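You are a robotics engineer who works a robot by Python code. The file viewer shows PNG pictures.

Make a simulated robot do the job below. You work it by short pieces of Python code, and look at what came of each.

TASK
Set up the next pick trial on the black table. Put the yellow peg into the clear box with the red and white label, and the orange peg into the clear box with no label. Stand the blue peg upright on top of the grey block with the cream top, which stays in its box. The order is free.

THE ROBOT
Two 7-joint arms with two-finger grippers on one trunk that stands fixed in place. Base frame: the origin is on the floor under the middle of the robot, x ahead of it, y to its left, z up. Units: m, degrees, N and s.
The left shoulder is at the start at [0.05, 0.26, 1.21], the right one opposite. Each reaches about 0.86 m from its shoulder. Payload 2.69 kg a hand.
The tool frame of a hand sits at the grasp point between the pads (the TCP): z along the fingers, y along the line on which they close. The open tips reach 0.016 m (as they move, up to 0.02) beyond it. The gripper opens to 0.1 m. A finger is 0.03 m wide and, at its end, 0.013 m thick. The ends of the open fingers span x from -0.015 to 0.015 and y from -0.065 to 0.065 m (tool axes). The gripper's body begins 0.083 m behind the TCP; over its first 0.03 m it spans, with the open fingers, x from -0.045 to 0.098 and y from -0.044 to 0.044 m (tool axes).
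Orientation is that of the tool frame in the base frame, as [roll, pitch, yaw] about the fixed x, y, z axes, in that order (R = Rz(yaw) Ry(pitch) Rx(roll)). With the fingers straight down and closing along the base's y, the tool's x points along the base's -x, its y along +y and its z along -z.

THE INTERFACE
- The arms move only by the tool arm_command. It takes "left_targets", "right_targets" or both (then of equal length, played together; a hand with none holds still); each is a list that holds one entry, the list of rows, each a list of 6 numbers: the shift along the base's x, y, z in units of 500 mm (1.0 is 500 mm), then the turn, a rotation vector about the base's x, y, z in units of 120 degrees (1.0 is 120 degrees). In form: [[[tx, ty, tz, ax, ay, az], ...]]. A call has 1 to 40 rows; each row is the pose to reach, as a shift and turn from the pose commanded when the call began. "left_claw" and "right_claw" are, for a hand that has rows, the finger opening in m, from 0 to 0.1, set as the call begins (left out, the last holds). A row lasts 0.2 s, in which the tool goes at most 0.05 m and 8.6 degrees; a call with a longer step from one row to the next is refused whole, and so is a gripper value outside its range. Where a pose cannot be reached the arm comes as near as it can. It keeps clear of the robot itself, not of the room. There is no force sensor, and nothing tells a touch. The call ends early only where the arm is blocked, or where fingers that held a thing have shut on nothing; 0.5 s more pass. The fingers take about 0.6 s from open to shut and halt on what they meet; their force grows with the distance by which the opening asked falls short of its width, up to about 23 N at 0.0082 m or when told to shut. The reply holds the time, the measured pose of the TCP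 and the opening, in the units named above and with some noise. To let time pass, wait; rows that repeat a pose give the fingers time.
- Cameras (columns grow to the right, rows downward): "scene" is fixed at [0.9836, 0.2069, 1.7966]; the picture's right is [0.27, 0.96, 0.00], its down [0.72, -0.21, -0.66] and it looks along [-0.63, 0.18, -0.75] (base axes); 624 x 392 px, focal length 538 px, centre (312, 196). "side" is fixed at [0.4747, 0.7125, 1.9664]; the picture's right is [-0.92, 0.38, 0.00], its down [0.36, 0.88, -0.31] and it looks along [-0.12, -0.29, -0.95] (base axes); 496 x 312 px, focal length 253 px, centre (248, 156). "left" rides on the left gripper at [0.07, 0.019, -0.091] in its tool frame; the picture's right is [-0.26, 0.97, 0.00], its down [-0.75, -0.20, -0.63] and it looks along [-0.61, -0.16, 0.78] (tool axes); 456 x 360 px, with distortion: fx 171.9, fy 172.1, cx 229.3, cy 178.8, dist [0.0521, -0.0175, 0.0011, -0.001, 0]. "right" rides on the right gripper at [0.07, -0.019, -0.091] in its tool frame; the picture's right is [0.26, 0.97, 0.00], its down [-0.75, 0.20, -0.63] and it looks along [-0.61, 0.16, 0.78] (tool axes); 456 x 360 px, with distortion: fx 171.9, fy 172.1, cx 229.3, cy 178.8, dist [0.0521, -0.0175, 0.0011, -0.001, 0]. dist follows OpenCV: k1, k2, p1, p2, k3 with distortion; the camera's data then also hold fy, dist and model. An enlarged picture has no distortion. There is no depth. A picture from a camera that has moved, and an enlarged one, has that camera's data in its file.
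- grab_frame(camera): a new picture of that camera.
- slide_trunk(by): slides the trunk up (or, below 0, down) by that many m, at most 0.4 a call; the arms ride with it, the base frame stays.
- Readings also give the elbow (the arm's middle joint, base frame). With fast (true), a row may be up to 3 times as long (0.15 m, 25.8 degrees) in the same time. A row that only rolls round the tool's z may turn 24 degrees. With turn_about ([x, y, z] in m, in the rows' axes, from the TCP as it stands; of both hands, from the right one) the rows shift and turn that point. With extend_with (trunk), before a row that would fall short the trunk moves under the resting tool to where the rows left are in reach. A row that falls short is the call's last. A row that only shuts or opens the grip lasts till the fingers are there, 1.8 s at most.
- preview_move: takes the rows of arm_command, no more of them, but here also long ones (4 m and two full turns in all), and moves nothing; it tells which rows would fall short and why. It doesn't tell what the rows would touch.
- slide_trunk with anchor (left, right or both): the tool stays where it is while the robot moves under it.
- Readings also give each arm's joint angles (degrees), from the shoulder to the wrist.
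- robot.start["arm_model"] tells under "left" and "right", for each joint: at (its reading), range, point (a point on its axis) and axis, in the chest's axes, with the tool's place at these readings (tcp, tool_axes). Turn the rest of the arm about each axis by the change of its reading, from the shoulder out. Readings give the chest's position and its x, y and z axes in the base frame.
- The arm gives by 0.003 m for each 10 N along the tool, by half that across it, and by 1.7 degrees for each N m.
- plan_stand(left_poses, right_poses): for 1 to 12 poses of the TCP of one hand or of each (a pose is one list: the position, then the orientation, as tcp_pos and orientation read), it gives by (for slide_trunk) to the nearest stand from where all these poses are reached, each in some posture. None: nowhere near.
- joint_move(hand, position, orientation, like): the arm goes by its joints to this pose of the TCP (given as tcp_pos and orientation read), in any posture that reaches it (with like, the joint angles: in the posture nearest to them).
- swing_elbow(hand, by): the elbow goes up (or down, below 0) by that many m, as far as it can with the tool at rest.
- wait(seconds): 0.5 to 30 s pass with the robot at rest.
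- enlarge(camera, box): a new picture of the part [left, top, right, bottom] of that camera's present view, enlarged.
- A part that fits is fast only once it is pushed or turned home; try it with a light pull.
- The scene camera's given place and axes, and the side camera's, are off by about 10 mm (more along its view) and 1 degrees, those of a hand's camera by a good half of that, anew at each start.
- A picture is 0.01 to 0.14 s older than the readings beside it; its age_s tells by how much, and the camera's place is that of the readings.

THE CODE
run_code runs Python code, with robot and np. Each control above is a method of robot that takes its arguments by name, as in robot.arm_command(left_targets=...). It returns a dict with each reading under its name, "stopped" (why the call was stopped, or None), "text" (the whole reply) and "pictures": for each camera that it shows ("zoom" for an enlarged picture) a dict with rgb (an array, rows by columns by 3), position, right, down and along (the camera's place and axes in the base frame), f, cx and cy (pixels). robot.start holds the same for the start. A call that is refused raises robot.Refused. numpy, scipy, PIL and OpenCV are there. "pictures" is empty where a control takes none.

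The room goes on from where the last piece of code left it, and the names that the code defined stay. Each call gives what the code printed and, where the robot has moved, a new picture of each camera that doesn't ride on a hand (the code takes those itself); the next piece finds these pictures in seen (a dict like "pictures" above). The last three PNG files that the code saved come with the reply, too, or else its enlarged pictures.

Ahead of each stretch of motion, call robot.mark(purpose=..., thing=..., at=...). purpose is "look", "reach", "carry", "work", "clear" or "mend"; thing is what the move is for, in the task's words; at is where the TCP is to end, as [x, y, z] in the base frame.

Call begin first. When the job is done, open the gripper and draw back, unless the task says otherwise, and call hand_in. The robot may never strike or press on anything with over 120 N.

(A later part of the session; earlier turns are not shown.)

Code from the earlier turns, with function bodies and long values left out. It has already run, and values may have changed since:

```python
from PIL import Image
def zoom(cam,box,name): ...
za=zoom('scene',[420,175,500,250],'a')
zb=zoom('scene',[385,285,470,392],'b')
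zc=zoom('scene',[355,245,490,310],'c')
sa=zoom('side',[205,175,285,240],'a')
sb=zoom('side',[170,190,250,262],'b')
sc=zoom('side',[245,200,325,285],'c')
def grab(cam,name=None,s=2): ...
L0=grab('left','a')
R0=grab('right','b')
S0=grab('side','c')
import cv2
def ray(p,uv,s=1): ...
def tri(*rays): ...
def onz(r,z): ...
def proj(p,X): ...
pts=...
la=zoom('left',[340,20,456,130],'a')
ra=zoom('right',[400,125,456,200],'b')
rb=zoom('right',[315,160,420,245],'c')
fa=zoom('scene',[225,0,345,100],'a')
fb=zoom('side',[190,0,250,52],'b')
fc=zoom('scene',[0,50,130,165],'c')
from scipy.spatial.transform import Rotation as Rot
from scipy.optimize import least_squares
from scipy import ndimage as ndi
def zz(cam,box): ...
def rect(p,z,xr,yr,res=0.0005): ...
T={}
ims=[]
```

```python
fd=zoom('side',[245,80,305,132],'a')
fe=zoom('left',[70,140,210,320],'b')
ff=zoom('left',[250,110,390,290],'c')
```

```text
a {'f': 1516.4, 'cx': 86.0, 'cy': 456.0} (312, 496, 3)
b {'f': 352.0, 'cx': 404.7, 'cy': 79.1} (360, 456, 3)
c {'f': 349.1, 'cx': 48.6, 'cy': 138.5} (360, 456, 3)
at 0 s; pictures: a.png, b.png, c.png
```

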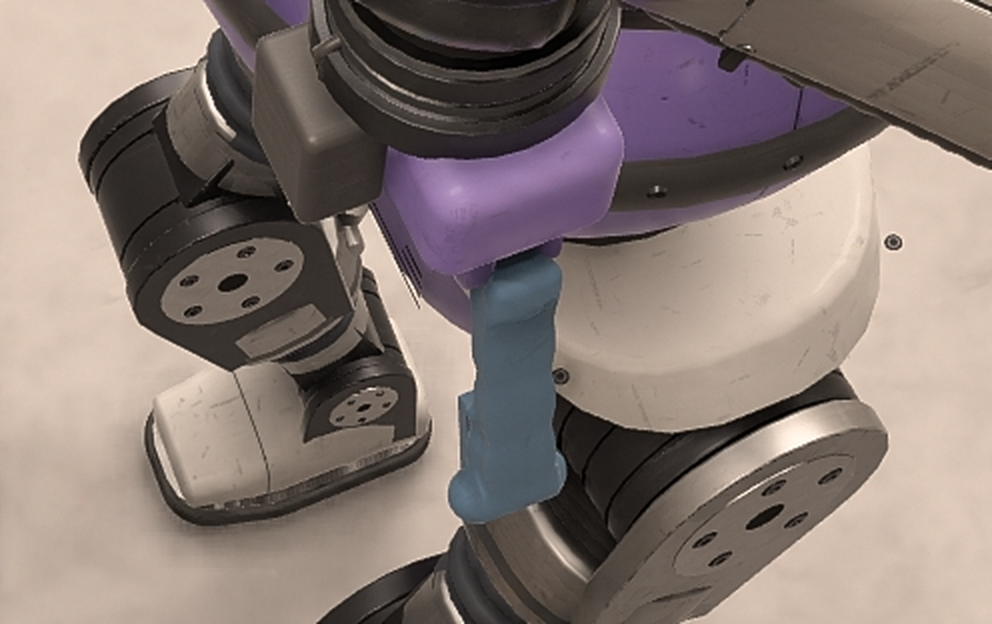

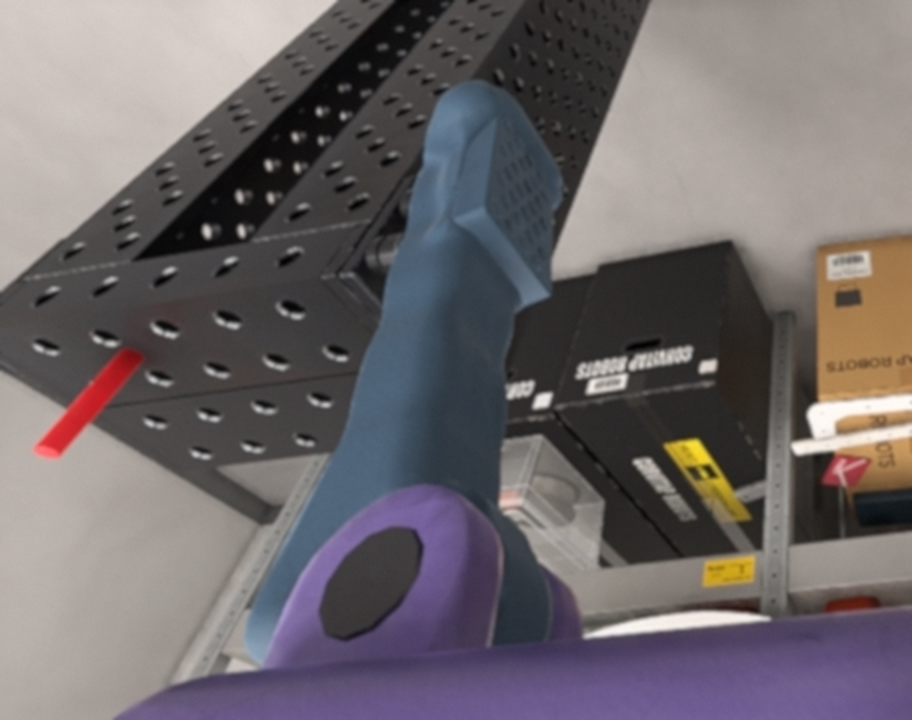

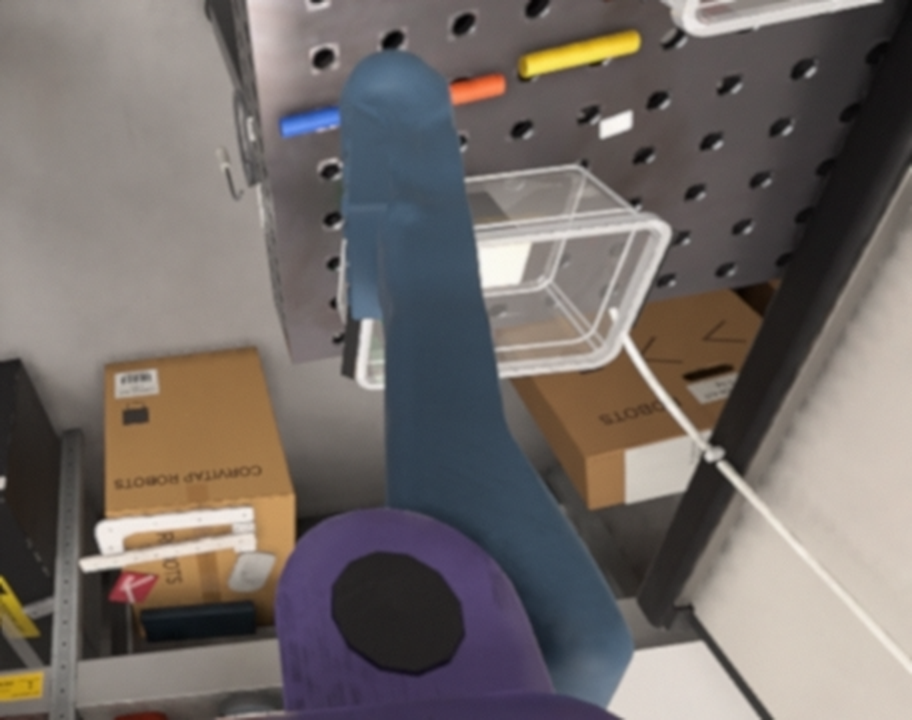

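```python
def fit_hole(p,c0,z,search=0.008,r0=0.0085):
    res=0.00025;W=0.016+search
    uv=proj(p,np.array([[c0[0]+a,c0[1]+b,z] for a in(-.014,.014) for b in(-.014,.014)]))
    h,w=p['rgb'].shape[:2]
    if uv.min()<2 or uv[:,0].max()>w-3 or uv[:,1].max()>h-3: return None
    if (np.array([c0[0],c0[1],z])-p['position'])@p['along']<0.02: return None
    g=rect(p,z,(c0[0]-W,c0[0]+W),(c0[1]-W,c0[1]+W),res).astype(float)
    sat=(g.max(2)-g.min(2))
    g=ndi.gaussian_filter(g.mean(2),1.5)
    gx,gy=np.gradient(g)
    th=np.linspace(0,2*np.pi,48,endpoint=False);cs,sn=np.cos(th),np.sin(th)
    best=None
    def score(cx,cy,r):
        X=(cx[...,None]+W+r*cs)/res;Y=(cy[...,None]+W+r*sn)/res
        a=ndi.map_coordinates(gx,[X,Y],order=1)*cs+ndi.map_coordinates(gy,[X,Y],order=1)*sn
        return (np.sign(a)*np.sqrt(np.abs(a))).mean(-1),(a>0.5).mean(-1)
    o=np.arange(-search,search+1e-9,0.0005);CX,CY=np.meshgrid(o,o,indexing='ij')
    for r in (0.0075,0.008,0.0085):
        s,fr=score(CX,CY,r);i=np.unravel_index(s.argmax(),s.shape)
        if best is None or s[i]>best[0]: best=(s[i],CX[i],CY[i],r,fr[i])
    o=np.arange(-.0006,.00061,0.0001);CX,CY=np.meshgrid(o+best[1],o+best[2],indexing='ij')
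    s,fr=score(CX,CY,best[3]);i=np.unravel_index(s.argmax(),s.shape)
    ii,jj=int((CX[i]+W)/res),int((CY[i]+W)/res)
    if sat[ii-42:ii+42,jj-42:jj+42].max()>45: return None
    return np.array([c0[0]+CX[i],c0[1]+CY[i],z]),s[i],fr[i],best[3]
off={'scene':(0.430,0.498,0.0504),'side':(0.428,0.497,0.0498),'left':(0.423,0.492,0.0493),'right':(0.425,0.508,0.0502)}
HO=[]
for c in T:
    n=0
    for p in T[c]:
        for i in range(-14,6):
            for j in range(0,8):
                x0,y0,s=off[c]
                r=fit_hole(p,(x0+i*s,y0+j*s),0.848,0.005)
                if r and r[2]>0.85:
                    HO.append((p,i,j,proj(p,r[0])[0]));n+=1
    print(c,n)
def pose(r,h='left'):
    return np.array(r[h+'_tcp_pos']),Rot.from_euler('xyz',r[h+'_orientation'],degrees=True).as_matrix()
PL,PR=pose(robot.start,'left'),pose(robot.start,'right')
for p,c in((fa,'scene'),(fc,'scene'),(fb,'side'),(fd,'side'),(fe,'left'),(ff,'left'),(R0,'right'),(za,'scene'),(zb,'scene'),(zc,'scene'),(sa,'side'),(sb,'side'),(sc,'side'),(la,'left'),(ra,'right'),(rb,'right'),(L0,'left'),(S0,'side')): p['cam']=c
FO=[(fa,PL,'b',-1,-1,(335,684)),(fa,PL,'b',-1,1,(871,589)),(fa,PL,'h',-1,-1,(428,320)),(fa,PL,'h',-1,1,(748,269)),
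(fc,PR,'b',-1,-1,(138,706)),(fc,PR,'b',-1,1,(694,604)),(fc,PR,'h',-1,-1,(103,394)),(fc,PR,'h',-1,1,(437,336)),
(fb,PR,'b',-1,1,(485,523)),(fb,PR,'b',1,1,(538,504)),(fd,PL,'b',-1,1,(478,494)),(fd,PL,'b',1,1,(537,472)),
(fe,PL,'b',1,-1,(473,128)),(ff,PL,'b',1,1,(396,105)),(fe,PL,'h',1,-1,(371,584)),(ff,PL,'h',1,1,(398,612)),
(R0,PR,'b',1,-1,(297,298)),(R0,PR,'b',1,1,(613,369)),(R0,PR,'h',1,-1,(277,594)),(R0,PR,'h',1,1,(657,631))]
CAMS=['scene','side','left','right']
def corr(p,x=None):
    if x is None: x=XB
    k=CAMS.index(p['cam']);d=x[6*k:6*k+6]
    A=np.stack([p['right'],p['down'],p['along']],1)
    U,_,Vt=np.linalg.svd(A);A=U@Vt
    q=dict(p);q['position']=p['position']+A@d[:3];B=A@Rot.from_rotvec(d[3:]).as_matrix()
    q['right'],q['down'],q['along']=B.T
    return q
def hole(x,i,j):
    x0,y0,z,yaw,s=x[24:29]
    return np.array([x0+s*(i*np.cos(yaw)-j*np.sin(yaw)),y0+s*(i*np.sin(yaw)+j*np.cos(yaw)),z])
def resid(x,parts=False):
    cache={}
    def C(p):
        if id(p) not in cache: cache[id(p)]=corr(p,x)
        return cache[id(p)]
    r1=[];r2=[]
    for p,i,j,uv in HO:
        q=C(p);X=hole(x,i,j);r1.append((proj(q,X)[0]-uv)/p['f']*((X-q['position'])@q['along'])/0.0007)
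    for p,P,k,sx,sy,uv in FO:
        g=x[29:32] if k=='b' else x[32:35]
        X=P[0]+P[1]@(g*[sx,sy,1]);q=C(p)
        r2.append((proj(q,X)[0]-((np.array(uv)+.5)/2-.5))/p['f']*((X-q['position'])@q['along'])/0.0007)
    pr=[]
    for k in range(4):
        s=np.array([.008,.008,.015,.015,.015,.015])*(1 if k<2 else .55)
        pr+=list(x[6*k:6*k+6]/s)
    pr+=[(x[28]-.05)/.0003]+list((x[29:32]-[.0075,.0575,.0085])/.001)
    if parts: return np.array(r1),np.array(r2),np.array(pr)
    return np.concatenate([np.ravel(r1),np.ravel(r2),pr])
x0=np.r_[np.zeros(24),.428,.497,.848,0,.05,.0075,.0575,.0085,.012,.033,-.075]
sol=least_squares(resid,x0,loss='soft_l1',x_scale=0.01);XB=sol.x
print(XB[:24].reshape(4,6));print(XB[24:]);print(np.sqrt(np.diag(np.linalg.inv(sol.jac.T@sol.jac)))[24:])
r1,r2,pr=resid(XB,True);print(r1.std(0),r2.round(1).tolist(),pr.round(1))
```

```text
scene 102
side 76
left 41
right 39
[[ 0.0066 -0.0016  0.0068  0.0021 -0.0041  0.0046]
 [ 0.0006 -0.0067 -0.003  -0.0081  0.0028  0.0037]
 [ 0.0051  0.0041 -0.0077  0.0005  0.0009  0.0008]
 [ 0.0017 -0.0064 -0.0072 -0.0122 -0.0138 -0.0015]]
[ 0.426   0.4996  0.8477 -0.004   0.0501  0.0081  0.0584  0.0086  0.0121
  0.032  -0.0746]
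[0.0006 0.0006 0.0014 0.0015 0.0001 0.0004 0.0003 0.001  0.0008 0.0003
 0.0012]
[0.3709 0.2883] [[-0.6, -0.4], [0.3, -0.5], [0.4, 0.7], [0.2, 0.5], [-0.2, 0.2], [0.4, -0.4], [-0.3, -0.1], [0.1, 0.0], [-0.1, -1.0], [-0.6, -0.3], [0.2, 0.1], [-0.7, 0.1], [0.7, -0.1], [-0.6, -1.1], [0.1, 0.1], [-0.1, 0.1], [1.2, -0.1], [1.4, -1.1], [-0.4, 0.3], [-0.7, 0.3]] [ 0.8 -0.2  0.5  0.1 -0.3  0.3  0.1 -0.8 -0.2 -0.5  0.2  0.2  1.2  0.9
 -0.9  0.1  0.1  0.1  0.4 -1.5 -0.9 -1.5 -1.7 -0.2  0.4  0.6  0.9  0.1]
at 0 s; pictures: none, as the robot has not moved
```

```python
pts.update({
'U_rim_a(-x,-y)':((zb,(452,85)),(sb,(520,40))),
'g1A':((zb,(553,219)),(sb,(480,109))),'g1C':((zb,(709,340)),(sb,(415,189))),
'g2A':((zb,(622,393)),(sb,(382,142))),'g2C':((zb,(762,468)),(sb,(346,210))),
})
for k,v in pts.items():
    print(k,*tri(*[ray(corr(p),uv,2) for p,uv in v]))
def grid(im,xr,yr,res,step=0.02):
    im=im.copy()
    for x in np.arange(np.ceil(xr[0]/step)*step,xr[1],step):
        r=int(round((x-xr[0])/res));cv2.line(im,(0,r),(14,r),(0,255,255),1);cv2.putText(im,'%.2f'%x,(16,r+4),0,0.4,(0,255,255),1)
        for y in np.arange(np.ceil(yr[0]/step)*step,yr[1],step):
            cv2.circle(im,(int(round((y-yr[0])/res)),r),1,(0,160,255),-1)
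    for y in np.arange(np.ceil(yr[0]/step)*step,yr[1],step):
        c=int(round((y-yr[0])/res));cv2.line(im,(c,0),(c,14),(0,255,255),1);cv2.putText(im,('%.2f'%y)[1:],(c-12,26),0,0.4,(0,255,255),1)
    return im
sU=zz('side',[165,185,255,267]);sL=zz('side',[240,200,330,288]);cU=zz('scene',[390,270,565,392]);cL=zz('scene',[420,145,570,255])
xr,yr=(0.51,0.75),(0.48,0.78)
Image.fromarray(np.vstack([np.hstack([grid(rect(corr(p),z,xr,yr),xr,yr,.0005) for p in (sU,cU)]) for z in(0.948,0.852)])).save('a.png')
xr,yr=(0.23,0.47),(0.65,0.95)
Image.fromarray(np.vstack([np.hstack([grid(rect(corr(p),z,xr,yr),xr,yr,.0005) for p in (sL,cL)]) for z in(0.948,0.852)])).save('b.png')
```

```text
blue0 [0.4704 0.462  0.8567] [0.0009, 0.0009]
blue1 [0.4718 0.537  0.8571] [0.0001, 0.0001]
or0 [0.4761 0.5506 0.8573] [0.0009, 0.0009]
or1 [0.4769 0.6259 0.8569] [0.0002, 0.0002]
ye0 [0.466  0.6416 0.8559] [0.0001, 0.0001]
ye1 [0.4671 0.7165 0.8565] [0.0004, 0.0004]
blkA [0.5682 0.5638 0.9269] [0.0001, 0.0001]
blkB [0.5747 0.6278 0.9264] [0.0003, 0.0003]
blkC [0.6158 0.6225 0.9269] [0.0002, 0.0002]
blkD [0.609  0.5583 0.9274] [0.0005, 0.0005]
h1 [0.4258 0.4996 0.8489] [0.0, 0.0]
h2 [0.4259 0.5498 0.8486] [0.0002, 0.0002]
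h3 [0.4263 0.5999 0.849 ] [0.0002, 0.0002]
h4 [0.4267 0.65   0.8491] [0.0, 0.0]
h5 [0.3758 0.5    0.8486] [0.0, 0.0]
h6 [0.3766 0.65   0.8493] [0.0, 0.0]
U_rim_a(-x,-y) [0.5412 0.5053 0.9453] [0.0005, 0.0005]
g1A [0.5712 0.5235 0.9214] [0.0002, 0.0002]
g1C [0.6119 0.5466 0.9218] [0.0005, 0.0005]
g2A [0.6191 0.5204 0.9228] [0.0002, 0.0002]
g2C [0.6453 0.5439 0.9227] [0.0002, 0.0002]
at 0 s; pictures: a.png, b.png
```

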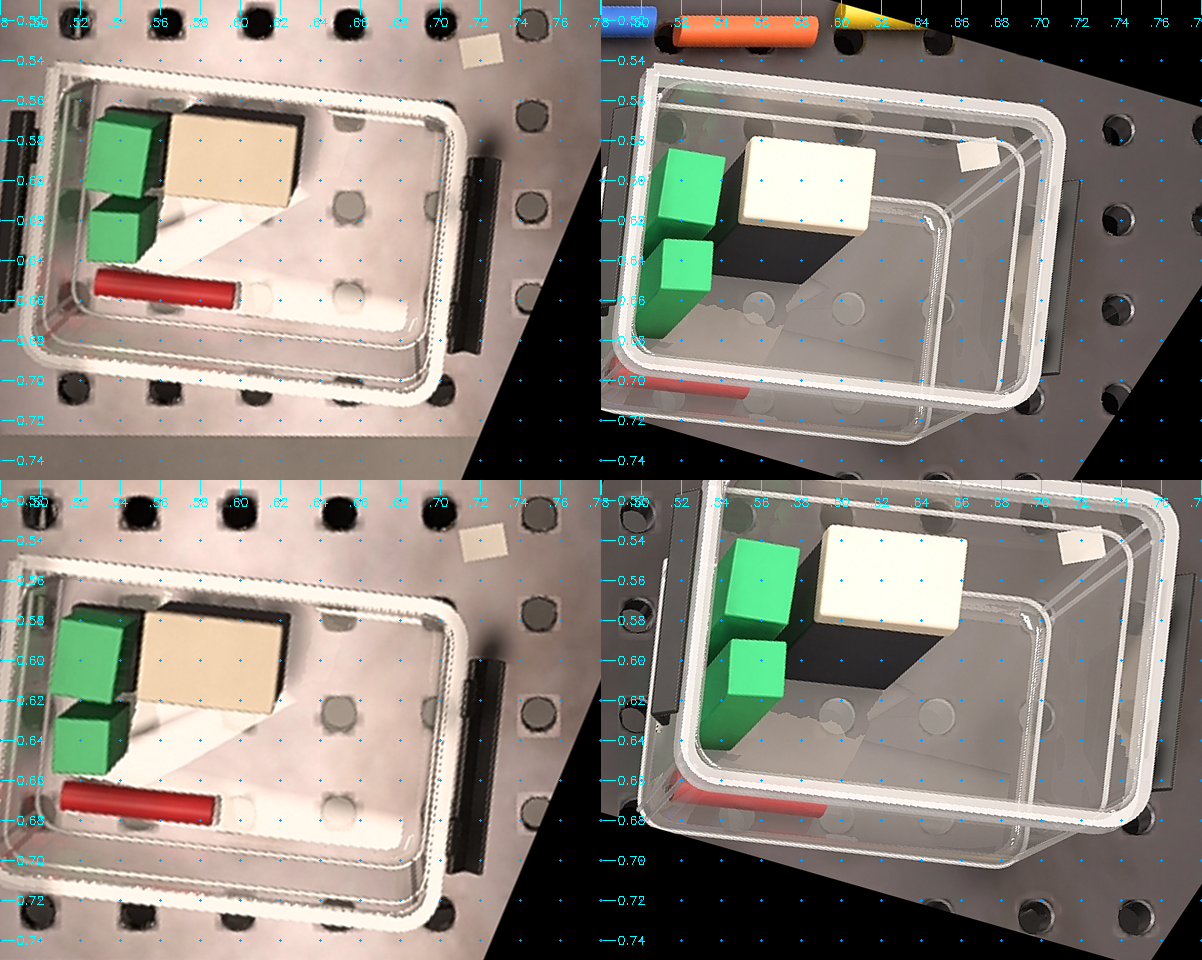

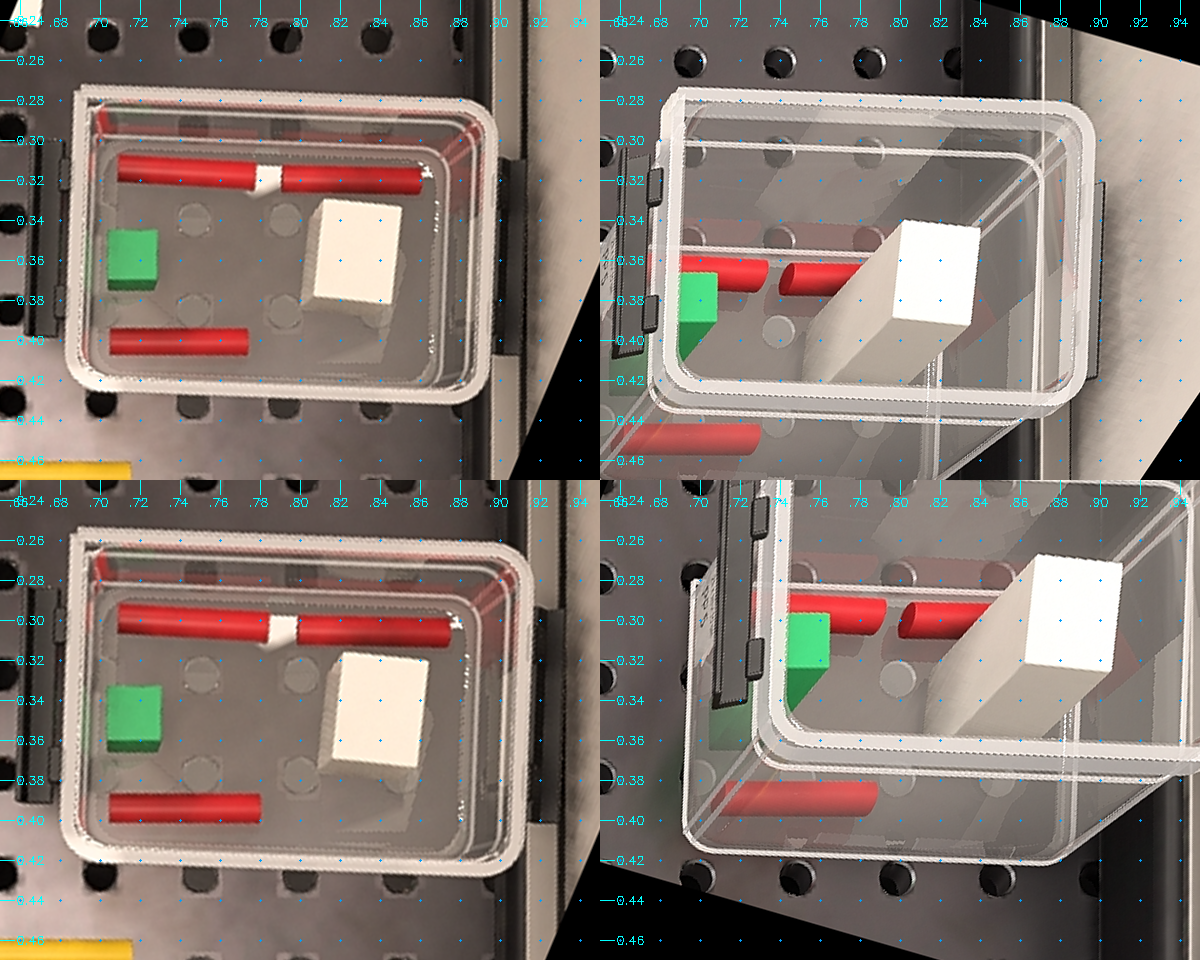

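```python
def tray(p,P,uv,mx=1,my=1):
    o,d=ray(corr(p),uv,2);m=np.array([mx,my,1]);return (P[1].T@(o-P[0]))*m,(P[1].T@d)*m
print('pad base +x',tri(tray(fe,PL,(487,208),1,-1),tray(ff,PL,(346,207)),tray(fe,PL,(551,294),-1,-1),tray(ff,PL,(352,318),-1,1),tray(fa,PL,(394,553),-1,-1),tray(fa,PL,(803,482),-1,1)))
print('pad tip +x',tri(tray(fe,PL,(497,120),1,-1),tray(fa,PL,(372,665),-1,-1),tray(fa,PL,(836,590),-1,1),tray(fc,PR,(168,706),-1,-1)))
print('knuckle',tri(tray(fa,PL,(348,287),-1,-1),tray(fc,PR,(508,283),-1,1),tray(fd,PL,(505,300),-1,1),tray(ff,PL,(590,665),1,1)))
def gmodel(gap):
    yb=gap/2+0.0075+0.009*gap;L=0.0873;a=np.arcsin((yb-0.032)/L)
    S=[]
    for s in(-1,1):
        def F(u,w,x,r): S.append([x,s*(0.032+u*np.sin(a)+w*np.cos(a)),-0.0746+u*np.cos(a)-w*np.sin(a),r])
        for x in(-.0078,0,.0078): F(L,0,x,.0075)
    for s in(-1,1):
        def F(u,w,x,r): S.append([x,s*(0.032+u*np.sin(a)+w*np.cos(a)),-0.0746+u*np.cos(a)-w*np.sin(a),r])
        for u in np.arange(0,.08,.008):
            for x in(-.004,.004): F(u,0.003*(1-u/.08)+.001,x,.007)
        for x in(-.004,.004):
            F(-.001,.016,x,.006);F(.008,.011,x,.006);F(0,0,x*1.3,.0105)
    def box(lo,hi,r=.004,st=.012):
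        ax=[np.linspace(l+r,h-r,max(2,int((h-l)/st)+1)) for l,h in zip(lo,hi)]
        for x in ax[0]:
            for y in ax[1]:
                for z in ax[2]:
                    if x in(ax[0][0],ax[0][-1]) or y in(ax[1][0],ax[1][-1]) or z==ax[2][-1]: S.append([x,y,z,r])
    box((-.023,-.046,-.12),(.023,.046,-.082));box((-.046,-.019,-.125),(-.02,.019,-.082));box((.02,-.02,-.13),(.098,.044,-.082))
    for z in(-.122,-.14,-.17,-.2,-.23):
        for t in np.linspace(0,6.283,16,endpoint=False): r=.036 if z>-.15 else .047;S.append([r*np.cos(t),r*np.sin(t),z,.005])
    return np.array(S)
def overlay(p,P,gap,s=2):
    q=corr(p);im=cv2.resize(p['rgb'],None,fx=s,fy=s,interpolation=cv2.INTER_CUBIC);G=gmodel(gap);X=P[0]+G[:,:3]@P[1].T
    for uv,x,r in zip(proj(q,X),X,G[:,3]):
        d=(x-q['position'])@q['along']
        if d>0.02 and np.abs(uv).max()<3000: cv2.circle(im,tuple(int(v) for v in (uv+.5)*s),int(r*p['f']/d*s),(255,255,0),1)
    return im
Image.fromarray(overlay(fa,PL,.1)).save('a.png');Image.fromarray(overlay(fb,PR,.1)).save('b.png')
AM=robot.start['arm_model']['left'];Q0=np.array(AM['at']);RNG=np.array(AM['range'])
AX=[np.array(a)/np.linalg.norm(a) for a in AM['axis']];PT=[np.array(a) for a in AM['point']]
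def fk(q,cz=1.2109,full=False):
    R=np.eye(3);t=np.zeros(3);J=[]
    for k in range(7):
        J.append(R@PT[k]+t+[0,0,cz])
        Rk=Rot.from_rotvec(AX[k]*np.radians(q[k]-Q0[k])).as_matrix()
        t=t+R@(PT[k]-Rk@PT[k]);R=R@Rk
    p=R@np.array(AM['tcp'])+t+[0,0,cz];Rt=R@np.array(AM['tool_axes']).T
    return (p,Rt,J) if full else (p,Rt)
def ik(p,R,q0,cz=1.2109):
    def f(q):
        a,b=fk(q,cz);return np.r_[(a-p)*1000,Rot.from_matrix(b@R.T).as_rotvec()*300,(q-q0)*0.01]
    s=least_squares(f,np.clip(q0,RNG[:,0]+1.1,RNG[:,1]-1.1),bounds=(RNG[:,0]+1,RNG[:,1]-1));return s.x,np.linalg.norm(s.fun[:6])
print(fk(Q0))
```

```text
pad base +x (array([ 0.0101,  0.0429, -0.0212]), [0.0007, 0.0006, 0.0003, 0.0001, 0.0007, 0.0008])
pad tip +x (array([0.0114, 0.0503, 0.005 ]), [0.0007, 0.0012, 0.0008, 0.0018])
knuckle (array([ 0.0045,  0.0468, -0.0779]), [0.0023, 0.0009, 0.0029, 0.0016])
(array([0.2566, 0.3637, 1.2585]), array([[-1.    , -0.0002,  0.0001],
       [-0.0002,  1.    ,  0.0004],
       [-0.0001,  0.0004, -1.    ]]))
at 0 s; pictures: a.png, b.png
```

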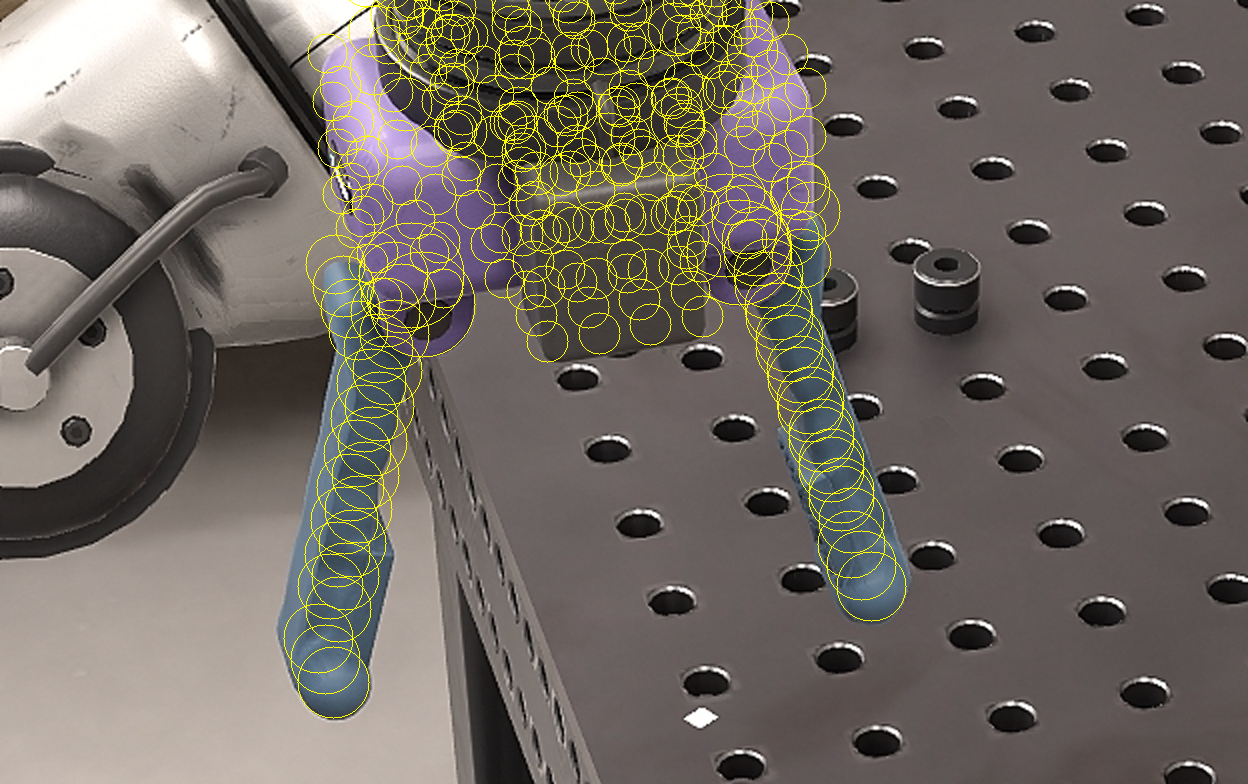

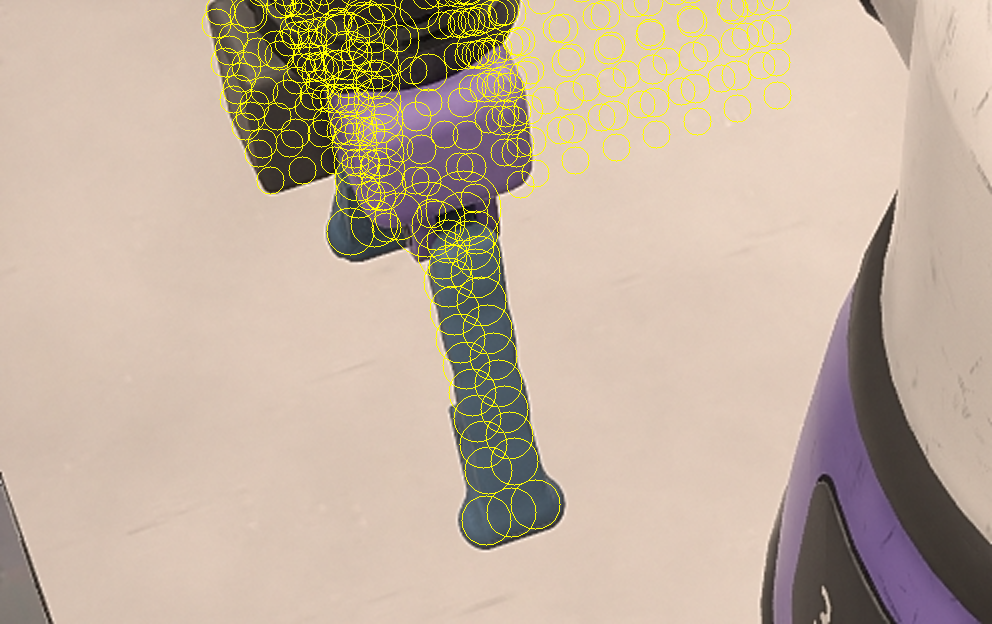

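```python
for k,v in {'wA':((za,(1021,76)),(sc,(553,346))),'wD':((za,(1113,257)),(sc,(465,376))),'wB':((za,(1200,55)),(sc,(579,427))),'gB':((za,(660,270)),(sc,(458,208))),'gC':((za,(712,358)),(sc,(414,225))),
 'r1e':((za,(765,254)),(sc,(543,275))),'r2s':((za,(826,243)),(sc,(556,303))),'r3e':((za,(950,570)),(sc,(398,333))),'r3s':((za,(622,648)),(sc,(345,204))),'rUe':((zb,(935,650)),(sb,(346,329))),'rUs':((zb,(634,695)),(sb,(313,178)))}.items():
    print(k,*tri(*[ray(corr(p),uv,2) for p,uv in v]))
print(onz(ray(corr(sc),(497,148),2),.858),onz(ray(corr(sc),(611,434),2),.858))
# peg outlines
def pegmask(p,col):
    h=cv2.cvtColor(p['rgb'],cv2.COLOR_RGB2HSV).astype(int)
    lo,hi={'blue':(103,118),'orange':(4,13),'yellow':(19,32)}[col]
    m=(h[...,0]>=lo)&(h[...,0]<=hi)&(h[...,1]>120)&(h[...,2]>70)
    l,n=ndi.label(m)
    if n==0: return m
    return l==(np.bincount(l.ravel())[1:].argmax()+1)
def cylpts(c,e,r,L):
    e=e/np.linalg.norm(e);a=np.cross(e,[.3,.2,.93] if abs(e[2])<.7 else [1,0,0]);a/=np.linalg.norm(a);b=np.cross(e,a)
    t=np.linspace(0,2*np.pi,72,endpoint=False);ring=r*(np.outer(np.cos(t),a)+np.outer(np.sin(t),b))
    return np.vstack([c+e*L/2+ring,c-e*L/2+ring])
from scipy.spatial import ConvexHull,cKDTree
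def fitpeg(ps,col,c0,e0):
    obs=[]
    for p in ps:
        m=pegmask(p,col);cn=max(cv2.findContours(m.astype(np.uint8),cv2.RETR_EXTERNAL,cv2.CHAIN_APPROX_NONE)[0],key=len)[:,0].astype(float)
        obs.append((corr(p),cn))
    e0=np.array(e0,float);a=np.cross(e0,[1,0,0] if abs(e0[0])<.8 else [0,1,0]);a/=np.linalg.norm(a);b=np.cross(e0,a)
    def f(x):
        P=cylpts(x[:3],e0+a*x[3]+b*x[4],x[5],x[6]);r=[]
        for q,cn in obs:
            H=ConvexHull(proj(q,P)).equations;r.append((cn@H[:,:2].T+H[:,2]).max(1)+0.4)
        return np.concatenate(r)
    s=least_squares(f,np.r_[c0,0,0,.007,.075],loss='soft_l1',x_scale=[.001]*3+[.02]*2+[.001]*2);x=s.x;e=e0+a*x[3]+b*x[4]
    return x[:3],e/np.linalg.norm(e),x[5],x[6],s.fun.std()
PEG={}
for col,c in(('blue',(.471,.4995,.856)),('orange',(.4765,.588,.856)),('yellow',(.4665,.679,.856))):
    PEG[col]=fitpeg([zc,sa],col,c,(0,1,0));print(col,PEG[col])
```

```text
wA [0.3271 0.8132 0.932 ] [0.0005, 0.0005]
wD [0.3756 0.8086 0.9297] [0.0, 0.0]
wB [0.3311 0.854  0.9298] [0.0003, 0.0003]
gB [0.3407 0.73   0.9118] [0.0004, 0.0004]
gC [0.3667 0.7286 0.9138] [0.0007, 0.0007]
r1e [0.3055 0.7835 0.8609] [0.0001, 0.0001]
r2s [0.3045 0.8    0.8579] [0.0004, 0.0004]
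r3e [0.3947 0.7802 0.8606] [0.0003, 0.0003]
r3s [0.3944 0.7049 0.8615] [0.0008, 0.0008]
rUe [0.6749 0.5881 0.8579] [0.0008, 0.0008]
rUs [0.6659 0.5129 0.8594] [0.0003, 0.0003]
[0.2992 0.7098 0.858 ] [0.3067 0.8745 0.858 ]
blue (array([0.471 , 0.4995, 0.8567]), array([0.0061, 1.    , 0.0011]), np.float64(0.007166433613879494), np.float64(0.07449198406155902), np.float64(0.4506202902802369))
orange (array([0.4765, 0.5883, 0.857 ]), array([ 0.003 ,  1.    , -0.0032]), np.float64(0.007718234073465319), np.float64(0.07512553735721053), np.float64(0.4241762981661365))
yellow (array([0.4669, 0.6785, 0.8569]), array([ 0.0033,  1.    , -0.0068]), np.float64(0.007627560439549194), np.float64(0.07491826925046402), np.float64(0.49261107952159855))
at 0 s; pictures: none, as the robot has not moved
```

```python
ZT=0.8493;ZF=0.8525
def Rz(d): return Rot.from_euler('z',d,degrees=True).as_matrix()
def Rx(d): return Rot.from_euler('x',d,degrees=True).as_matrix()
def Ry(d): return Rot.from_euler('y',d,degrees=True).as_matrix()
def sd_box(X,c,R,h):
    q=np.abs((X-c)@R)-h;return np.linalg.norm(np.maximum(q,0),axis=1)+np.minimum(q.max(1),0)
def sd_cyl(X,a,b,r):
    a=np.array(a);b=np.array(b);L=np.linalg.norm(b-a);e=(b-a)/L;t=(X-a)@e;d=np.linalg.norm(X-a-np.outer(t,e),axis=1)-r;h=np.abs(t-L/2)-L/2
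    return np.hypot(np.maximum(d,0),np.maximum(h,0))+np.minimum(np.maximum(d,h),0)
def sd_tub(X,c,R):
    Y=(X-c)@R;q=np.abs(Y[:,:2])-[.076-.018,.106-.018];s=np.linalg.norm(np.maximum(q,0),axis=1)+np.minimum(q.max(1),0)-.018
    z=X[:,2];f=np.clip((.948-z)/.098,0,1);inn=-.009-.011*f;out=np.where(z>.935,0,-.004-.008*f)
    d=np.maximum(inn-s,s-out);h=z-.948
    return np.hypot(np.maximum(d,0),np.maximum(h,0))+np.minimum(np.maximum(d,h),0)
cUb,RU=np.array([.6275,.602,0]),Rz(-5.5);cLb,RL=np.array([.353,.790,0]),Rz(-2)
def B(c,yaw,h):
    c=np.array(c);R=Rz(yaw);h=np.array(h);return lambda X:sd_box(X,c,R,h)
OB={'U':lambda X:sd_tub(X,cUb,RU),'L':lambda X:sd_tub(X,cLb,RL),
'clipU':B((.6165,.488,.935),-5.5,(.05,.009,.014)),'clipU2':B((.639,.717,.935),-5.5,(.05,.009,.014)),'clipL':B((.349,.674,.935),-2,(.05,.011,.014)),
'block':B((.592,.593,.889),-5.8,(.0215,.033,.038)),'g1':B((.5915,.535,.887),-8,(.02,.015,.035)),'g2':B((.632,.532,.887),0,(.014,.013,.036)),
'white':B((.3535,.8315,.891),-5,(.025,.021,.04)),'g3':B((.3535,.717,.882),-2,(.0135,.0135,.032)),
'r1':lambda X:sd_cyl(X,(.2992,.709,.86),(.305,.7845,.86),.0075),'r2':lambda X:sd_cyl(X,(.3045,.7995,.86),(.3067,.875,.86),.0075),'r3':lambda X:sd_cyl(X,(.3944,.705,.86),(.3947,.7805,.86),.0075),'rU':lambda X:sd_cyl(X,(.666,.513,.86),(.675,.588,.86),.0075),
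'wall':lambda X:.90-X[:,1]}
def clear(X,r,names=None,detail=False):
    d={k:(OB[k](X)-r).min() for k in (names or OB)}
    if detail: return sorted([(round(float(v),4),k) for k,v in d.items()])[:3]
    return min(d.values())
G15,G28=gmodel(.015),gmodel(.028)
RD=np.diag([-1.,1,-1])
def gclear(p,R,G=G28,names=None,detail=False): return clear(p+G[:,:3]@R.T,G[:,3],names,detail)
def pegpts(c,e): return np.vstack([cylpts(c,e,.0075,L)[::6] for L in(.075,.05,.025,0)])
def placepose(cx,cy,yaw,roll,pitch,off):
    # peg centre = tcp + off*x_tool + 0.012*z_tool
    R=Rz(yaw)@RD@Ry(pitch)@Rx(roll);pc=R@[off,0,.012]
    low=min((G28[:6,:3]@R.T)[:,2].min()-.008,pc[2]-.0075-abs(R[2,0])*.0375)
    p=np.array([cx-pc[0],cy-pc[1],ZF+.0015-low]);return p,R,p+pc
SH=np.array([.05,.26])
from scipy.optimize import differential_evolution
def search(names,bounds,reach=.632):
    def cost(v):
        p,R,c=placepose(*v);w=p-R[:,2]*.205
        g=gclear(p,R,G28,names);k=clear(pegpts(c,R[:,0]),0,names)
        return -min(g,k+.002)-.05*(g+k)+2*max(0,np.linalg.norm(w[:2]-SH)-reach)+.3*(c[2]-ZF-.0075)
    s=differential_evolution(cost,bounds,maxiter=40,popsize=10,seed=1,polish=False);p,R,c=placepose(*s.x)
    print(s.x,p,'drop',round(c[2]-ZF-.0075,4),gclear(p,R,detail=True),clear(pegpts(c,R[:,0]),0,detail=True),np.linalg.norm((p-R[:,2]*.205)[:2]-SH));return s.x
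import time;t=time.time()
for yr in((0,50),(50,110),(110,160),(160,220)):
    search(['U','block','g1','g2','rU','clipU2'],[(.6,.68),(.58,.69),yr,(-35,35),(-15,15),(-.02,.02)])
print(time.time()-t)
```

```text
[  0.6531   0.5974   1.7562 -10.8221  -7.1753  -0.0197] [0.6322 0.5945 0.8788] drop 0.0096 [(-0.0015, 'block'), (-0.0012, 'U'), (0.001, 'g2')] [(-0.0036, 'U'), (0.0006, 'block'), (0.0048, 'rU')] 0.6314977392138248
[  0.6473   0.6319  85.9356  18.1762 -13.5059   0.0195] [0.6448 0.6484 0.8859] drop 0.0103 [(0.0044, 'block'), (0.0045, 'U'), (0.0053, 'g1')] [(0.0167, 'rU'), (0.0186, 'U'), (0.0226, 'block')] 0.6319180633487179
[  0.6468   0.6361 159.1618  17.8961  14.8874  -0.0193] [0.6603 0.6271 0.8871] drop 0.0111 [(0.0072, 'U'), (0.0073, 'block'), (0.0122, 'rU')] [(0.0052, 'U'), (0.015, 'block'), (0.0308, 'rU')] 0.6316459763026387
[  0.6377   0.6431 177.039   20.5186  14.7624  -0.0195] [0.6535 0.638  0.8869] drop 0.0111 [(0.0131, 'block'), (0.0143, 'U'), (0.0208, 'g2')] [(0.0124, 'block'), (0.0142, 'U'), (0.0471, 'rU')] 0.6315935824675942
5.862502574920654
at 0 s; pictures: none, as the robot has not moved
```

```python
for rc in(.62,.632,.642):
    search(['U','block','g1','g2','rU','clipU2'],[(.6,.68),(.58,.69),(160,200),(-5,40),(-5,20),(-.025,.02)],rc)
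print()
for yr in((10,70),(70,110),(110,165),(165,200)):
    search(['L','white','g3','r1','r2','r3','clipL','wall'],[(.32,.38),(.74,.80),yr,(-15,15),(-3,3),(-.015,.005)],.6)
print()
for col in PEG:
    c=PEG[col][0]
    for dy in(-.02,-.015,-.01,0):
        p=np.array([c[0],c[1]+dy,ZT+.0205]);R=Rz(90)@RD
        q,e=ik(p,R,np.array([70,70,0,60,-60,90,-110.]))
        print(col,dy,gclear(p,R,gmodel(.035),detail=True),q.round(0),round(e,2))
S1=robot.start['pictures']['scene'];S1['cam']='scene'
print('column',tri(ray(corr(S0),(327,52),2),ray(corr(R0),(163,365),2)),tri(ray(corr(S0),(379,147),2),ray(corr(S1),(94,290))))
```

```text
[  0.6313   0.6466 183.2004  22.4816  19.7094  -0.0248] [0.6511 0.6431 0.8929] drop 0.0141 [(0.0144, 'block'), (0.0145, 'U'), (0.0229, 'g2')] [(0.0114, 'block'), (0.0199, 'U'), (0.056, 'rU')] 0.6198351473203502
[  0.632    0.6464 179.2872  18.4483  16.6616  -0.0249] [0.6525 0.6423 0.8903] drop 0.0123 [(0.0152, 'U'), (0.0152, 'block'), (0.0282, 'g2')] [(0.0136, 'block'), (0.0203, 'U'), (0.0524, 'rU')] 0.6318841121389855
[  0.6332   0.6461 176.6418  16.5682  13.997   -0.0246] [0.654  0.6415 0.8877] drop 0.0106 [(0.0158, 'block'), (0.0159, 'U'), (0.0283, 'rU')] [(0.0152, 'block'), (0.0189, 'U'), (0.0496, 'rU')] 0.6420303688063277

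[ 0.3492  0.7695 46.1092 -2.0042  1.7583  0.0005] [0.3501 0.7699 0.8751] drop 0.0031 [(0.0091, 'g3'), (0.0091, 'r1'), (0.0091, 'r3')] [(0.0072, 'white'), (0.0086, 'r1'), (0.0128, 'r3')] 0.5961358913390081
[  0.3434   0.7712 109.9694  -0.0786   0.7474  -0.0148] [0.3484 0.7575 0.8742] drop 0.002 [(0.0074, 'r1'), (0.0077, 'g3'), (0.0082, 'clipL')] [(0.0028, 'g3'), (0.0028, 'white'), (0.0115, 'r2')] 0.5820142452144549
[  0.3477   0.7705 132.6766   4.3666   2.9484  -0.0025] [0.3483 0.7685 0.8761] drop 0.004 [(0.0098, 'clipL'), (0.0098, 'g3'), (0.0098, 'white')] [(0.0078, 'g3'), (0.0081, 'r2'), (0.0091, 'r3')] 0.5778378318420021
[  0.3505   0.7769 199.5714   4.6263   1.9785   0.0039] [0.3468 0.7745 0.8761] drop 0.0043 [(0.0029, 'white'), (0.003, 'g3'), (0.009, 'L')] [(0.0015, 'r1'), (0.0023, 'r3'), (0.0138, 'white')] 0.5779404161471549

blue -0.02 [(0.0317, 'U'), (0.0408, 'clipU'), (0.0618, 'g1')] [  36.   63.  -40.   88. -112.   89.  -74.] 0.0
blue -0.015 [(0.0287, 'U'), (0.0409, 'clipU'), (0.059, 'g1')] [  36.   63.  -40.   88. -112.   89.  -75.] 0.0
blue -0.01 [(0.0258, 'U'), (0.0408, 'clipU'), (0.0565, 'g1')] [  36.   63.  -40.   87. -111.   88.  -76.] 0.0
blue 0 [(0.0213, 'U'), (0.0417, 'clipU'), (0.0525, 'g1')] [  36.   64.  -39.   86. -111.   88.  -78.] 0.0
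orange -0.02 [(0.0169, 'U'), (0.0401, 'block'), (0.0493, 'g1')] [  38.   65.  -39.   74. -109.   87.  -89.] 0.0
orange -0.015 [(0.0174, 'U'), (0.0405, 'block'), (0.0505, 'g1')] [  39.   65.  -39.   73. -109.   86.  -90.] 0.0
orange -0.01 [(0.0179, 'U'), (0.041, 'block'), (0.0522, 'g1')] [  39.   65.  -39.   72. -109.   86.  -91.] 0.0
orange 0 [(0.0188, 'U'), (0.042, 'block'), (0.0566, 'g1')] [  39.   65.  -39.   70. -109.   86.  -93.] 0.0
yellow -0.02 [(0.0088, 'L'), (0.0142, 'clipL'), (0.0351, 'U')] [  43.   64.  -40.   56. -109.   85. -106.] 0.0
yellow -0.015 [(0.0061, 'L'), (0.014, 'clipL'), (0.0356, 'U')] [  44.   64.  -40.   55. -109.   85. -107.] 0.0
yellow -0.01 [(0.0044, 'L'), (0.0138, 'clipL'), (0.0361, 'U')] [  45.   64.  -40.   53. -109.   85. -108.] 0.0
yellow 0 [(-0.0034, 'L'), (0.0135, 'clipL'), (0.0364, 'r3')] [  46.   63.  -41.   50. -109.   85. -111.] 0.0
column (array([ 0.4737, -0.1991,  1.1268]), [0.0025, 0.0025]) (array([ 0.4462, -0.0008,  1.0475]), [0.0, 0.0])
at 0 s; pictures: none, as the robot has not moved
```

```python
for yr in((10,80),(100,165)):
    search(['L','white','g3','r1','r2','r3','clipL','wall'],[(.32,.38),(.74,.80),yr,(-8,8),(-6,6),(-.0171,-.017)],.62)
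CMD=[PL[0].copy(),RD.copy()]
def rows_of(poses,base=None):
    b=base or CMD
    return [[list(map(float,np.r_[(p-b[0])/.5,np.degrees(Rot.from_matrix(R@b[1].T).as_rotvec())/120])) for p,R in poses]]
def eul(R): return list(map(float,Rot.from_matrix(R).as_euler('xyz',degrees=True)))
A=np.array
RP=Rz(90)@RD
def Rhor(az): 
    z=Rz(az)@[1,0,0];x=A([0,0,1.]);return np.stack([x,np.cross(z,x),z],1)
pY,RY,_=placepose(.348,.7705,133,0,0,-.017);pO,RO,_=placepose(.633,.646,178,18,15,-.022)
seq=[(A([.467,.661,1.0]),RP),(A([.467,.661,.87]),RP),(A([.467,.661,1.0]),RP),(pY+[0,0,.125],RY),(pY,RY),(pY+[0,0,.125],RY),(A([.4765,.566,1.0]),RP),(A([.4765,.566,.87]),RP),(A([.4765,.566,1.0]),RP),
(pO-RO[:,2]*.125,RO),(pO,RO),(pO-RO[:,2]*.125,RO),(A([.471,.482,1.0]),RP),(A([.471,.482,.87]),RP),(A([.471,.482,.95]),RP),(A([.582,.588,1.04]),Rhor(25)),(A([.582,.588,.982]),Rhor(25)),(A([.5,.55,1.0]),Rhor(25))]
print(robot.preview_move(left_targets=rows_of(seq))['text'])
print(robot.plan_stand(left_poses=[list(map(float,seq[i][0]))+eul(seq[i][1]) for i in(1,3,4,7,9,10,13,15,16,17)])['text'])
q=Q0.copy()
for cz in(1.2109,1.11):
  q=Q0.copy();prev=CMD
  for p,R in seq:
    for s in np.linspace(0,1,5)[1:]:
        q,e=ik(prev[0]+(p-prev[0])*s,Rot.from_rotvec(Rot.from_matrix(R@prev[1].T).as_rotvec()*s).as_matrix()@prev[1],q,cz)
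    prev=(p,R);print(p,q.round(0),round(e,1),fk(q,cz,True)[2][3].round(3),gclear(p,R,detail=True)[0])
```

```text
[ 0.3622  0.7792 44.9504  0.0888  3.3937 -0.0171] [0.3507 0.7676 0.8767] drop 0.0037 [(0.0084, 'g3'), (0.0085, 'white'), (0.0089, 'r3')] [(0.0064, 'white'), (0.0112, 'r3'), (0.0164, 'g3')] 0.6018366688085106
[  0.3391   0.7716 115.8608   0.0255   0.7082  -0.017 ] [0.3465 0.7564 0.8742] drop 0.002 [(0.0059, 'g3'), (0.006, 'r1'), (0.008, 'clipL')] [(0.0039, 'g3'), (0.0039, 'white'), (0.004, 'r2')] 0.5795115227454255
left hand would fall short: row 2, 10, 11, 12, 13, 16, 17, 18 (row 2: joint 1 at its end (1 is at the shoulder); short by 0.015 m and 0.0 degrees; another posture of the arm reaches the last pose; with extend_with the robot looks for a place from which the rows are in reach)
solution.py:74: UserWarning: Gimbal lock detected. Setting third angle to zero since it is not possible to uniquely determine all angles.
by: None
[0.467 0.661 1.   ] [ -48.  119.   14.   62.  -53.   69. -109.] 0.0 [0.185 0.546 1.306] (0.0428, 'L')
[0.467 0.661 0.87 ] [ -65.  129.    0.   61.  -26.   48. -121.] 12.0 [0.245 0.518 1.28 ] (0.0076, 'L')
[0.467 0.661 1.   ] [ -47.  131.   -7.   62.  -28.   61. -120.] 0.0 [0.22  0.51  1.344] (0.0428, 'L')
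[0.3596 0.7581 0.9991] [-37. 124. -27.  59. -22.  61. -94.] 0.0 [0.169 0.539 1.341] (0.0472, 'L')
[0.3596 0.7581 0.8741] [-63. 118.  -9.  52. -18.  52. -97.] 0.0 [0.195 0.553 1.262] (-0.0031, 'g3')
[0.3596 0.7581 0.9991] [-37. 124. -27.  59. -20.  61. -95.] 0.0 [0.172 0.538 1.342] (0.0472, 'L')
[0.4765 0.566  1.    ] [ -41.  140.  -10.   80.  -28.   52. -108.] 0.0 [0.228 0.476 1.387] (0.0553, 'U')
[0.4765 0.566  0.87  ] [ -62.  137.   -2.   74.  -27.   40. -109.] 0.0 [0.271 0.486 1.308] (0.0167, 'U')
[0.4765 0.566  1.    ] [ -41.  140.  -10.   80.  -28.   52. -108.] 0.0 [0.229 0.475 1.387] (0.0553, 'U')
[0.6191 0.6041 1.0028] [-60. 146.   2.  58. -39.  42.  -7.] 0.0 [0.296 0.444 1.333] (0.0487, 'block')
[0.6512 0.6417 0.8879] [-65. 143.  -0.  62. -41.  26.  -4.] 71.6 [0.298 0.458 1.304] (0.0135, 'block')
[0.6191 0.6041 1.0028] [-60. 146.   2.  58. -39.  42.  -7.] 0.0 [0.296 0.444 1.333] (0.0487, 'block')
[0.471 0.482 1.   ] [-38. 130.   9.  93. -55.  57. -80.] 0.0 [0.196 0.511 1.368] (0.062, 'U')
[0.471 0.482 0.87 ] [-59. 131.  13.  88. -57.  42. -80.] 0.0 [0.25  0.505 1.306] (0.0303, 'U')
[0.471 0.482 0.95 ] [-45. 130.  10.  92. -57.  51. -80.] 0.0 [0.216 0.511 1.348] (0.049, 'U')
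[0.582 0.588 1.04 ] [  7.  68. -19.  98. -31. -40. -79.] 0.0 [0.085 0.564 1.086] (0.0567, 'U')
[0.582 0.588 0.982] [  6.  61. -19.  92. -43. -37. -73.] 0.0 [0.085 0.545 1.048] (0.0224, 'U')
[0.5  0.55 1.  ] [-20.  73.  -8. 112. -42. -53. -66.] 0.0 [0.035 0.575 1.112] (0.043, 'U')
[0.467 0.661 1.   ] [ -37.  123.   12.   59.  -52.   81. -110.] 0.0 [0.174 0.535 1.244] (0.0428, 'L')
[0.467 0.661 0.87 ] [ -52.  120.   14.   61.  -51.   65. -110.] 0.0 [0.194 0.545 1.197] (0.0076, 'L')
[0.467 0.661 1.   ] [ -37.  123.   12.   59.  -52.   81. -110.] 0.0 [0.175 0.535 1.244] (0.0428, 'L')
[0.3596 0.7581 0.9991] [-17. 114.  -8.  55. -56.  83. -82.] 0.0 [0.107 0.563 1.23 ] (0.0472, 'L')
[0.3596 0.7581 0.8741] [-31. 107.  -4.  58. -57.  69. -81.] 0.0 [0.116 0.576 1.181] (-0.0031, 'g3')
[0.3596 0.7581 0.9991] [-17. 114.  -9.  55. -56.  83. -82.] 0.0 [0.107 0.562 1.231] (0.0472, 'L')
[0.4765 0.566  1.    ] [-30. 126.  10.  77. -53.  76. -95.] 0.0 [0.166 0.524 1.271] (0.0553, 'U')
[0.4765 0.566  0.87  ] [-45. 123.  11.  79. -56.  60. -93.] 0.0 [0.196 0.533 1.226] (0.0167, 'U')
[0.4765 0.566  1.    ] [-30. 126.  10.  77. -53.  76. -95.] 0.0 [0.166 0.524 1.272] (0.0553, 'U')
[0.6191 0.6041 1.0028] [-50. 146.   3.  55. -40.  53.  -9.] 0.0 [0.272 0.444 1.272] (0.0487, 'block')
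[0.6512 0.6417 0.8879] [-65. 146.   0.  49. -30.  41. -15.] 24.4 [0.306 0.444 1.208] (0.0135, 'block')
[0.6191 0.6041 1.0028] [-50. 146.   3.  55. -40.  53.  -9.] 0.0 [0.272 0.444 1.272] (0.0487, 'block')
[0.471 0.482 1.   ] [-27. 130.  11.  91. -52.  71. -82.] 0.0 [0.165 0.508 1.295] (0.062, 'U')
[0.471 0.482 0.87 ] [-42. 129.  10.  93. -58.  55. -79.] 0.0 [0.205 0.515 1.252] (0.0303, 'U')
[0.471 0.482 0.95 ] [-32. 129.  10.  93. -55.  65. -81.] 0.0 [0.177 0.513 1.28 ] (0.049, 'U')
[0.582 0.588 1.04 ] [-30. 115.   0. 105. -17. -53. -43.] 0.0 [0.138 0.559 1.221] (0.0567, 'U')
[0.582 0.588 0.982] [-45. 115.   6. 102. -23. -58. -37.] 0.0 [0.165 0.558 1.196] (0.0224, 'U')
[0.5  0.55 1.  ] [-20. 115. -19. 122. -24. -67. -39.] 0.0 [0.114 0.561 1.23 ] (0.043, 'U')
at 0 s; pictures: scene, side
```

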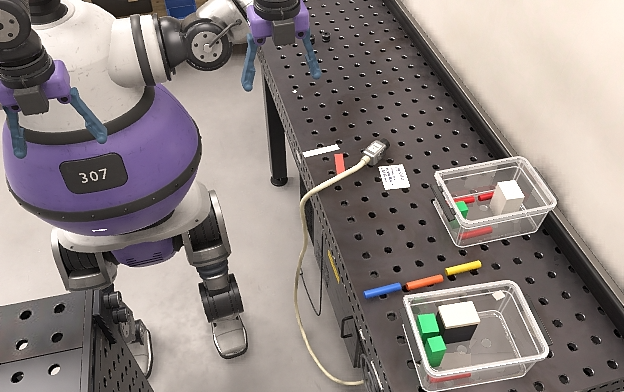

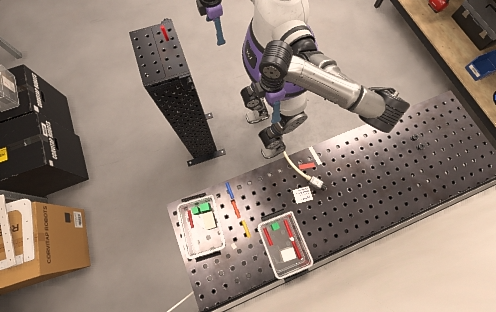

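```python
import warnings;warnings.filterwarnings('ignore')
def ps(*P): return robot.plan_stand(left_poses=[list(map(float,p))+eul(R) for p,R in P])['text']
for i,s in enumerate(seq): print(i,s[0],ps(s))
for ro,pi in((18,15),(20,17),(22,19),(24,20),(26,22)):
    p,R,c=placepose(.632,.646,180,ro,pi,-.022);print(ro,pi,ps((p,R)),ps((p-R[:,2]*.125,R)),np.linalg.norm((p-R[:,2]*.205)[:2]-SH),gclear(p,R,detail=True))
qh,e=ik(A([.467,.661,1.0]),RP,A([45,70,-38,58,-108,92,-106.]));print(qh,e)
for s in np.linspace(0,1,9):
    p,R,J=fk(Q0+(qh-Q0)*s,full=True);print(p,R[:,2].round(2),J[3])
```

```text
0 [0.467 0.661 1.   ] by: 0.0
1 [0.467 0.661 0.87 ] by: -0.1
2 [0.467 0.661 1.   ] by: 0.0
3 [0.3596 0.7581 0.9991] by: 0.0
4 [0.3596 0.7581 0.8741] by: -0.1
5 [0.3596 0.7581 0.9991] by: 0.0
6 [0.4765 0.566  1.    ] by: 0.0
7 [0.4765 0.566  0.87  ] by: -0.1
8 [0.4765 0.566  1.    ] by: 0.0
9 [0.6191 0.6041 1.0028] by: 0.0
10 [0.6512 0.6417 0.8879] by: None
11 [0.6191 0.6041 1.0028] by: 0.0
12 [0.471 0.482 1.   ] by: 0.0
13 [0.471 0.482 0.87 ] by: 0.0
14 [0.471 0.482 0.95 ] by: 0.0
15 [0.582 0.588 1.04 ] by: 0.0
16 [0.582 0.588 0.982] by: 0.0
17 [0.5  0.55 1.  ] by: 0.0
18 15 by: None by: 0.0 0.635644472972501 [(0.0141, 'block'), (0.015, 'U'), (0.0276, 'g2')]
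20 17 by: None by: 0.0 0.6265088395264518 [(0.0124, 'block'), (0.0157, 'U'), (0.025, 'g2')]
22 19 by: None by: 0.0 0.6176867851550792 [(0.0106, 'block'), (0.0163, 'U'), (0.0225, 'g2')]
24 20 by: -0.1 by: 0.0 0.6121563527243392 [(0.0093, 'block'), (0.0167, 'U'), (0.0197, 'g2')]
26 22 by: -0.1 by: 0.0 0.6039895241118302 [(0.0076, 'block'), (0.0141, 'U'), (0.0172, 'g2')]
[  55.1947   68.6509  -37.0552   61.6832 -110.3933  101.3083 -104.6835] 0.0005000738016943044
[0.2566 0.3637 1.2585] [ 0.  0. -1.] [0.0152 0.5503 1.3651]
[0.2967 0.4115 1.2629] [ 0.11 -0.08 -0.99] [0.0177 0.5661 1.3313]
[0.3318 0.4647 1.254 ] [ 0.19 -0.13 -0.97] [0.0257 0.5781 1.2975]
[0.3627 0.5176 1.2305] [ 0.24 -0.16 -0.96] [0.039  0.586  1.2647]
[0.3898 0.5649 1.1939] [ 0.25 -0.16 -0.95] [0.0572 0.5897 1.234 ]
[0.4138 0.6033 1.1474] [ 0.23 -0.14 -0.96] [0.08   0.5892 1.2063]
[0.4346 0.6314 1.0961] [ 0.18 -0.11 -0.98] [0.1064 0.5845 1.1825]
[0.4522 0.6499 1.0452] [ 0.1  -0.07 -0.99] [0.1357 0.5757 1.1632]
[0.467 0.661 1.   ] [ 0.  0. -1.] [0.1669 0.5629 1.149 ]
at 0 s; pictures: scene, side
```

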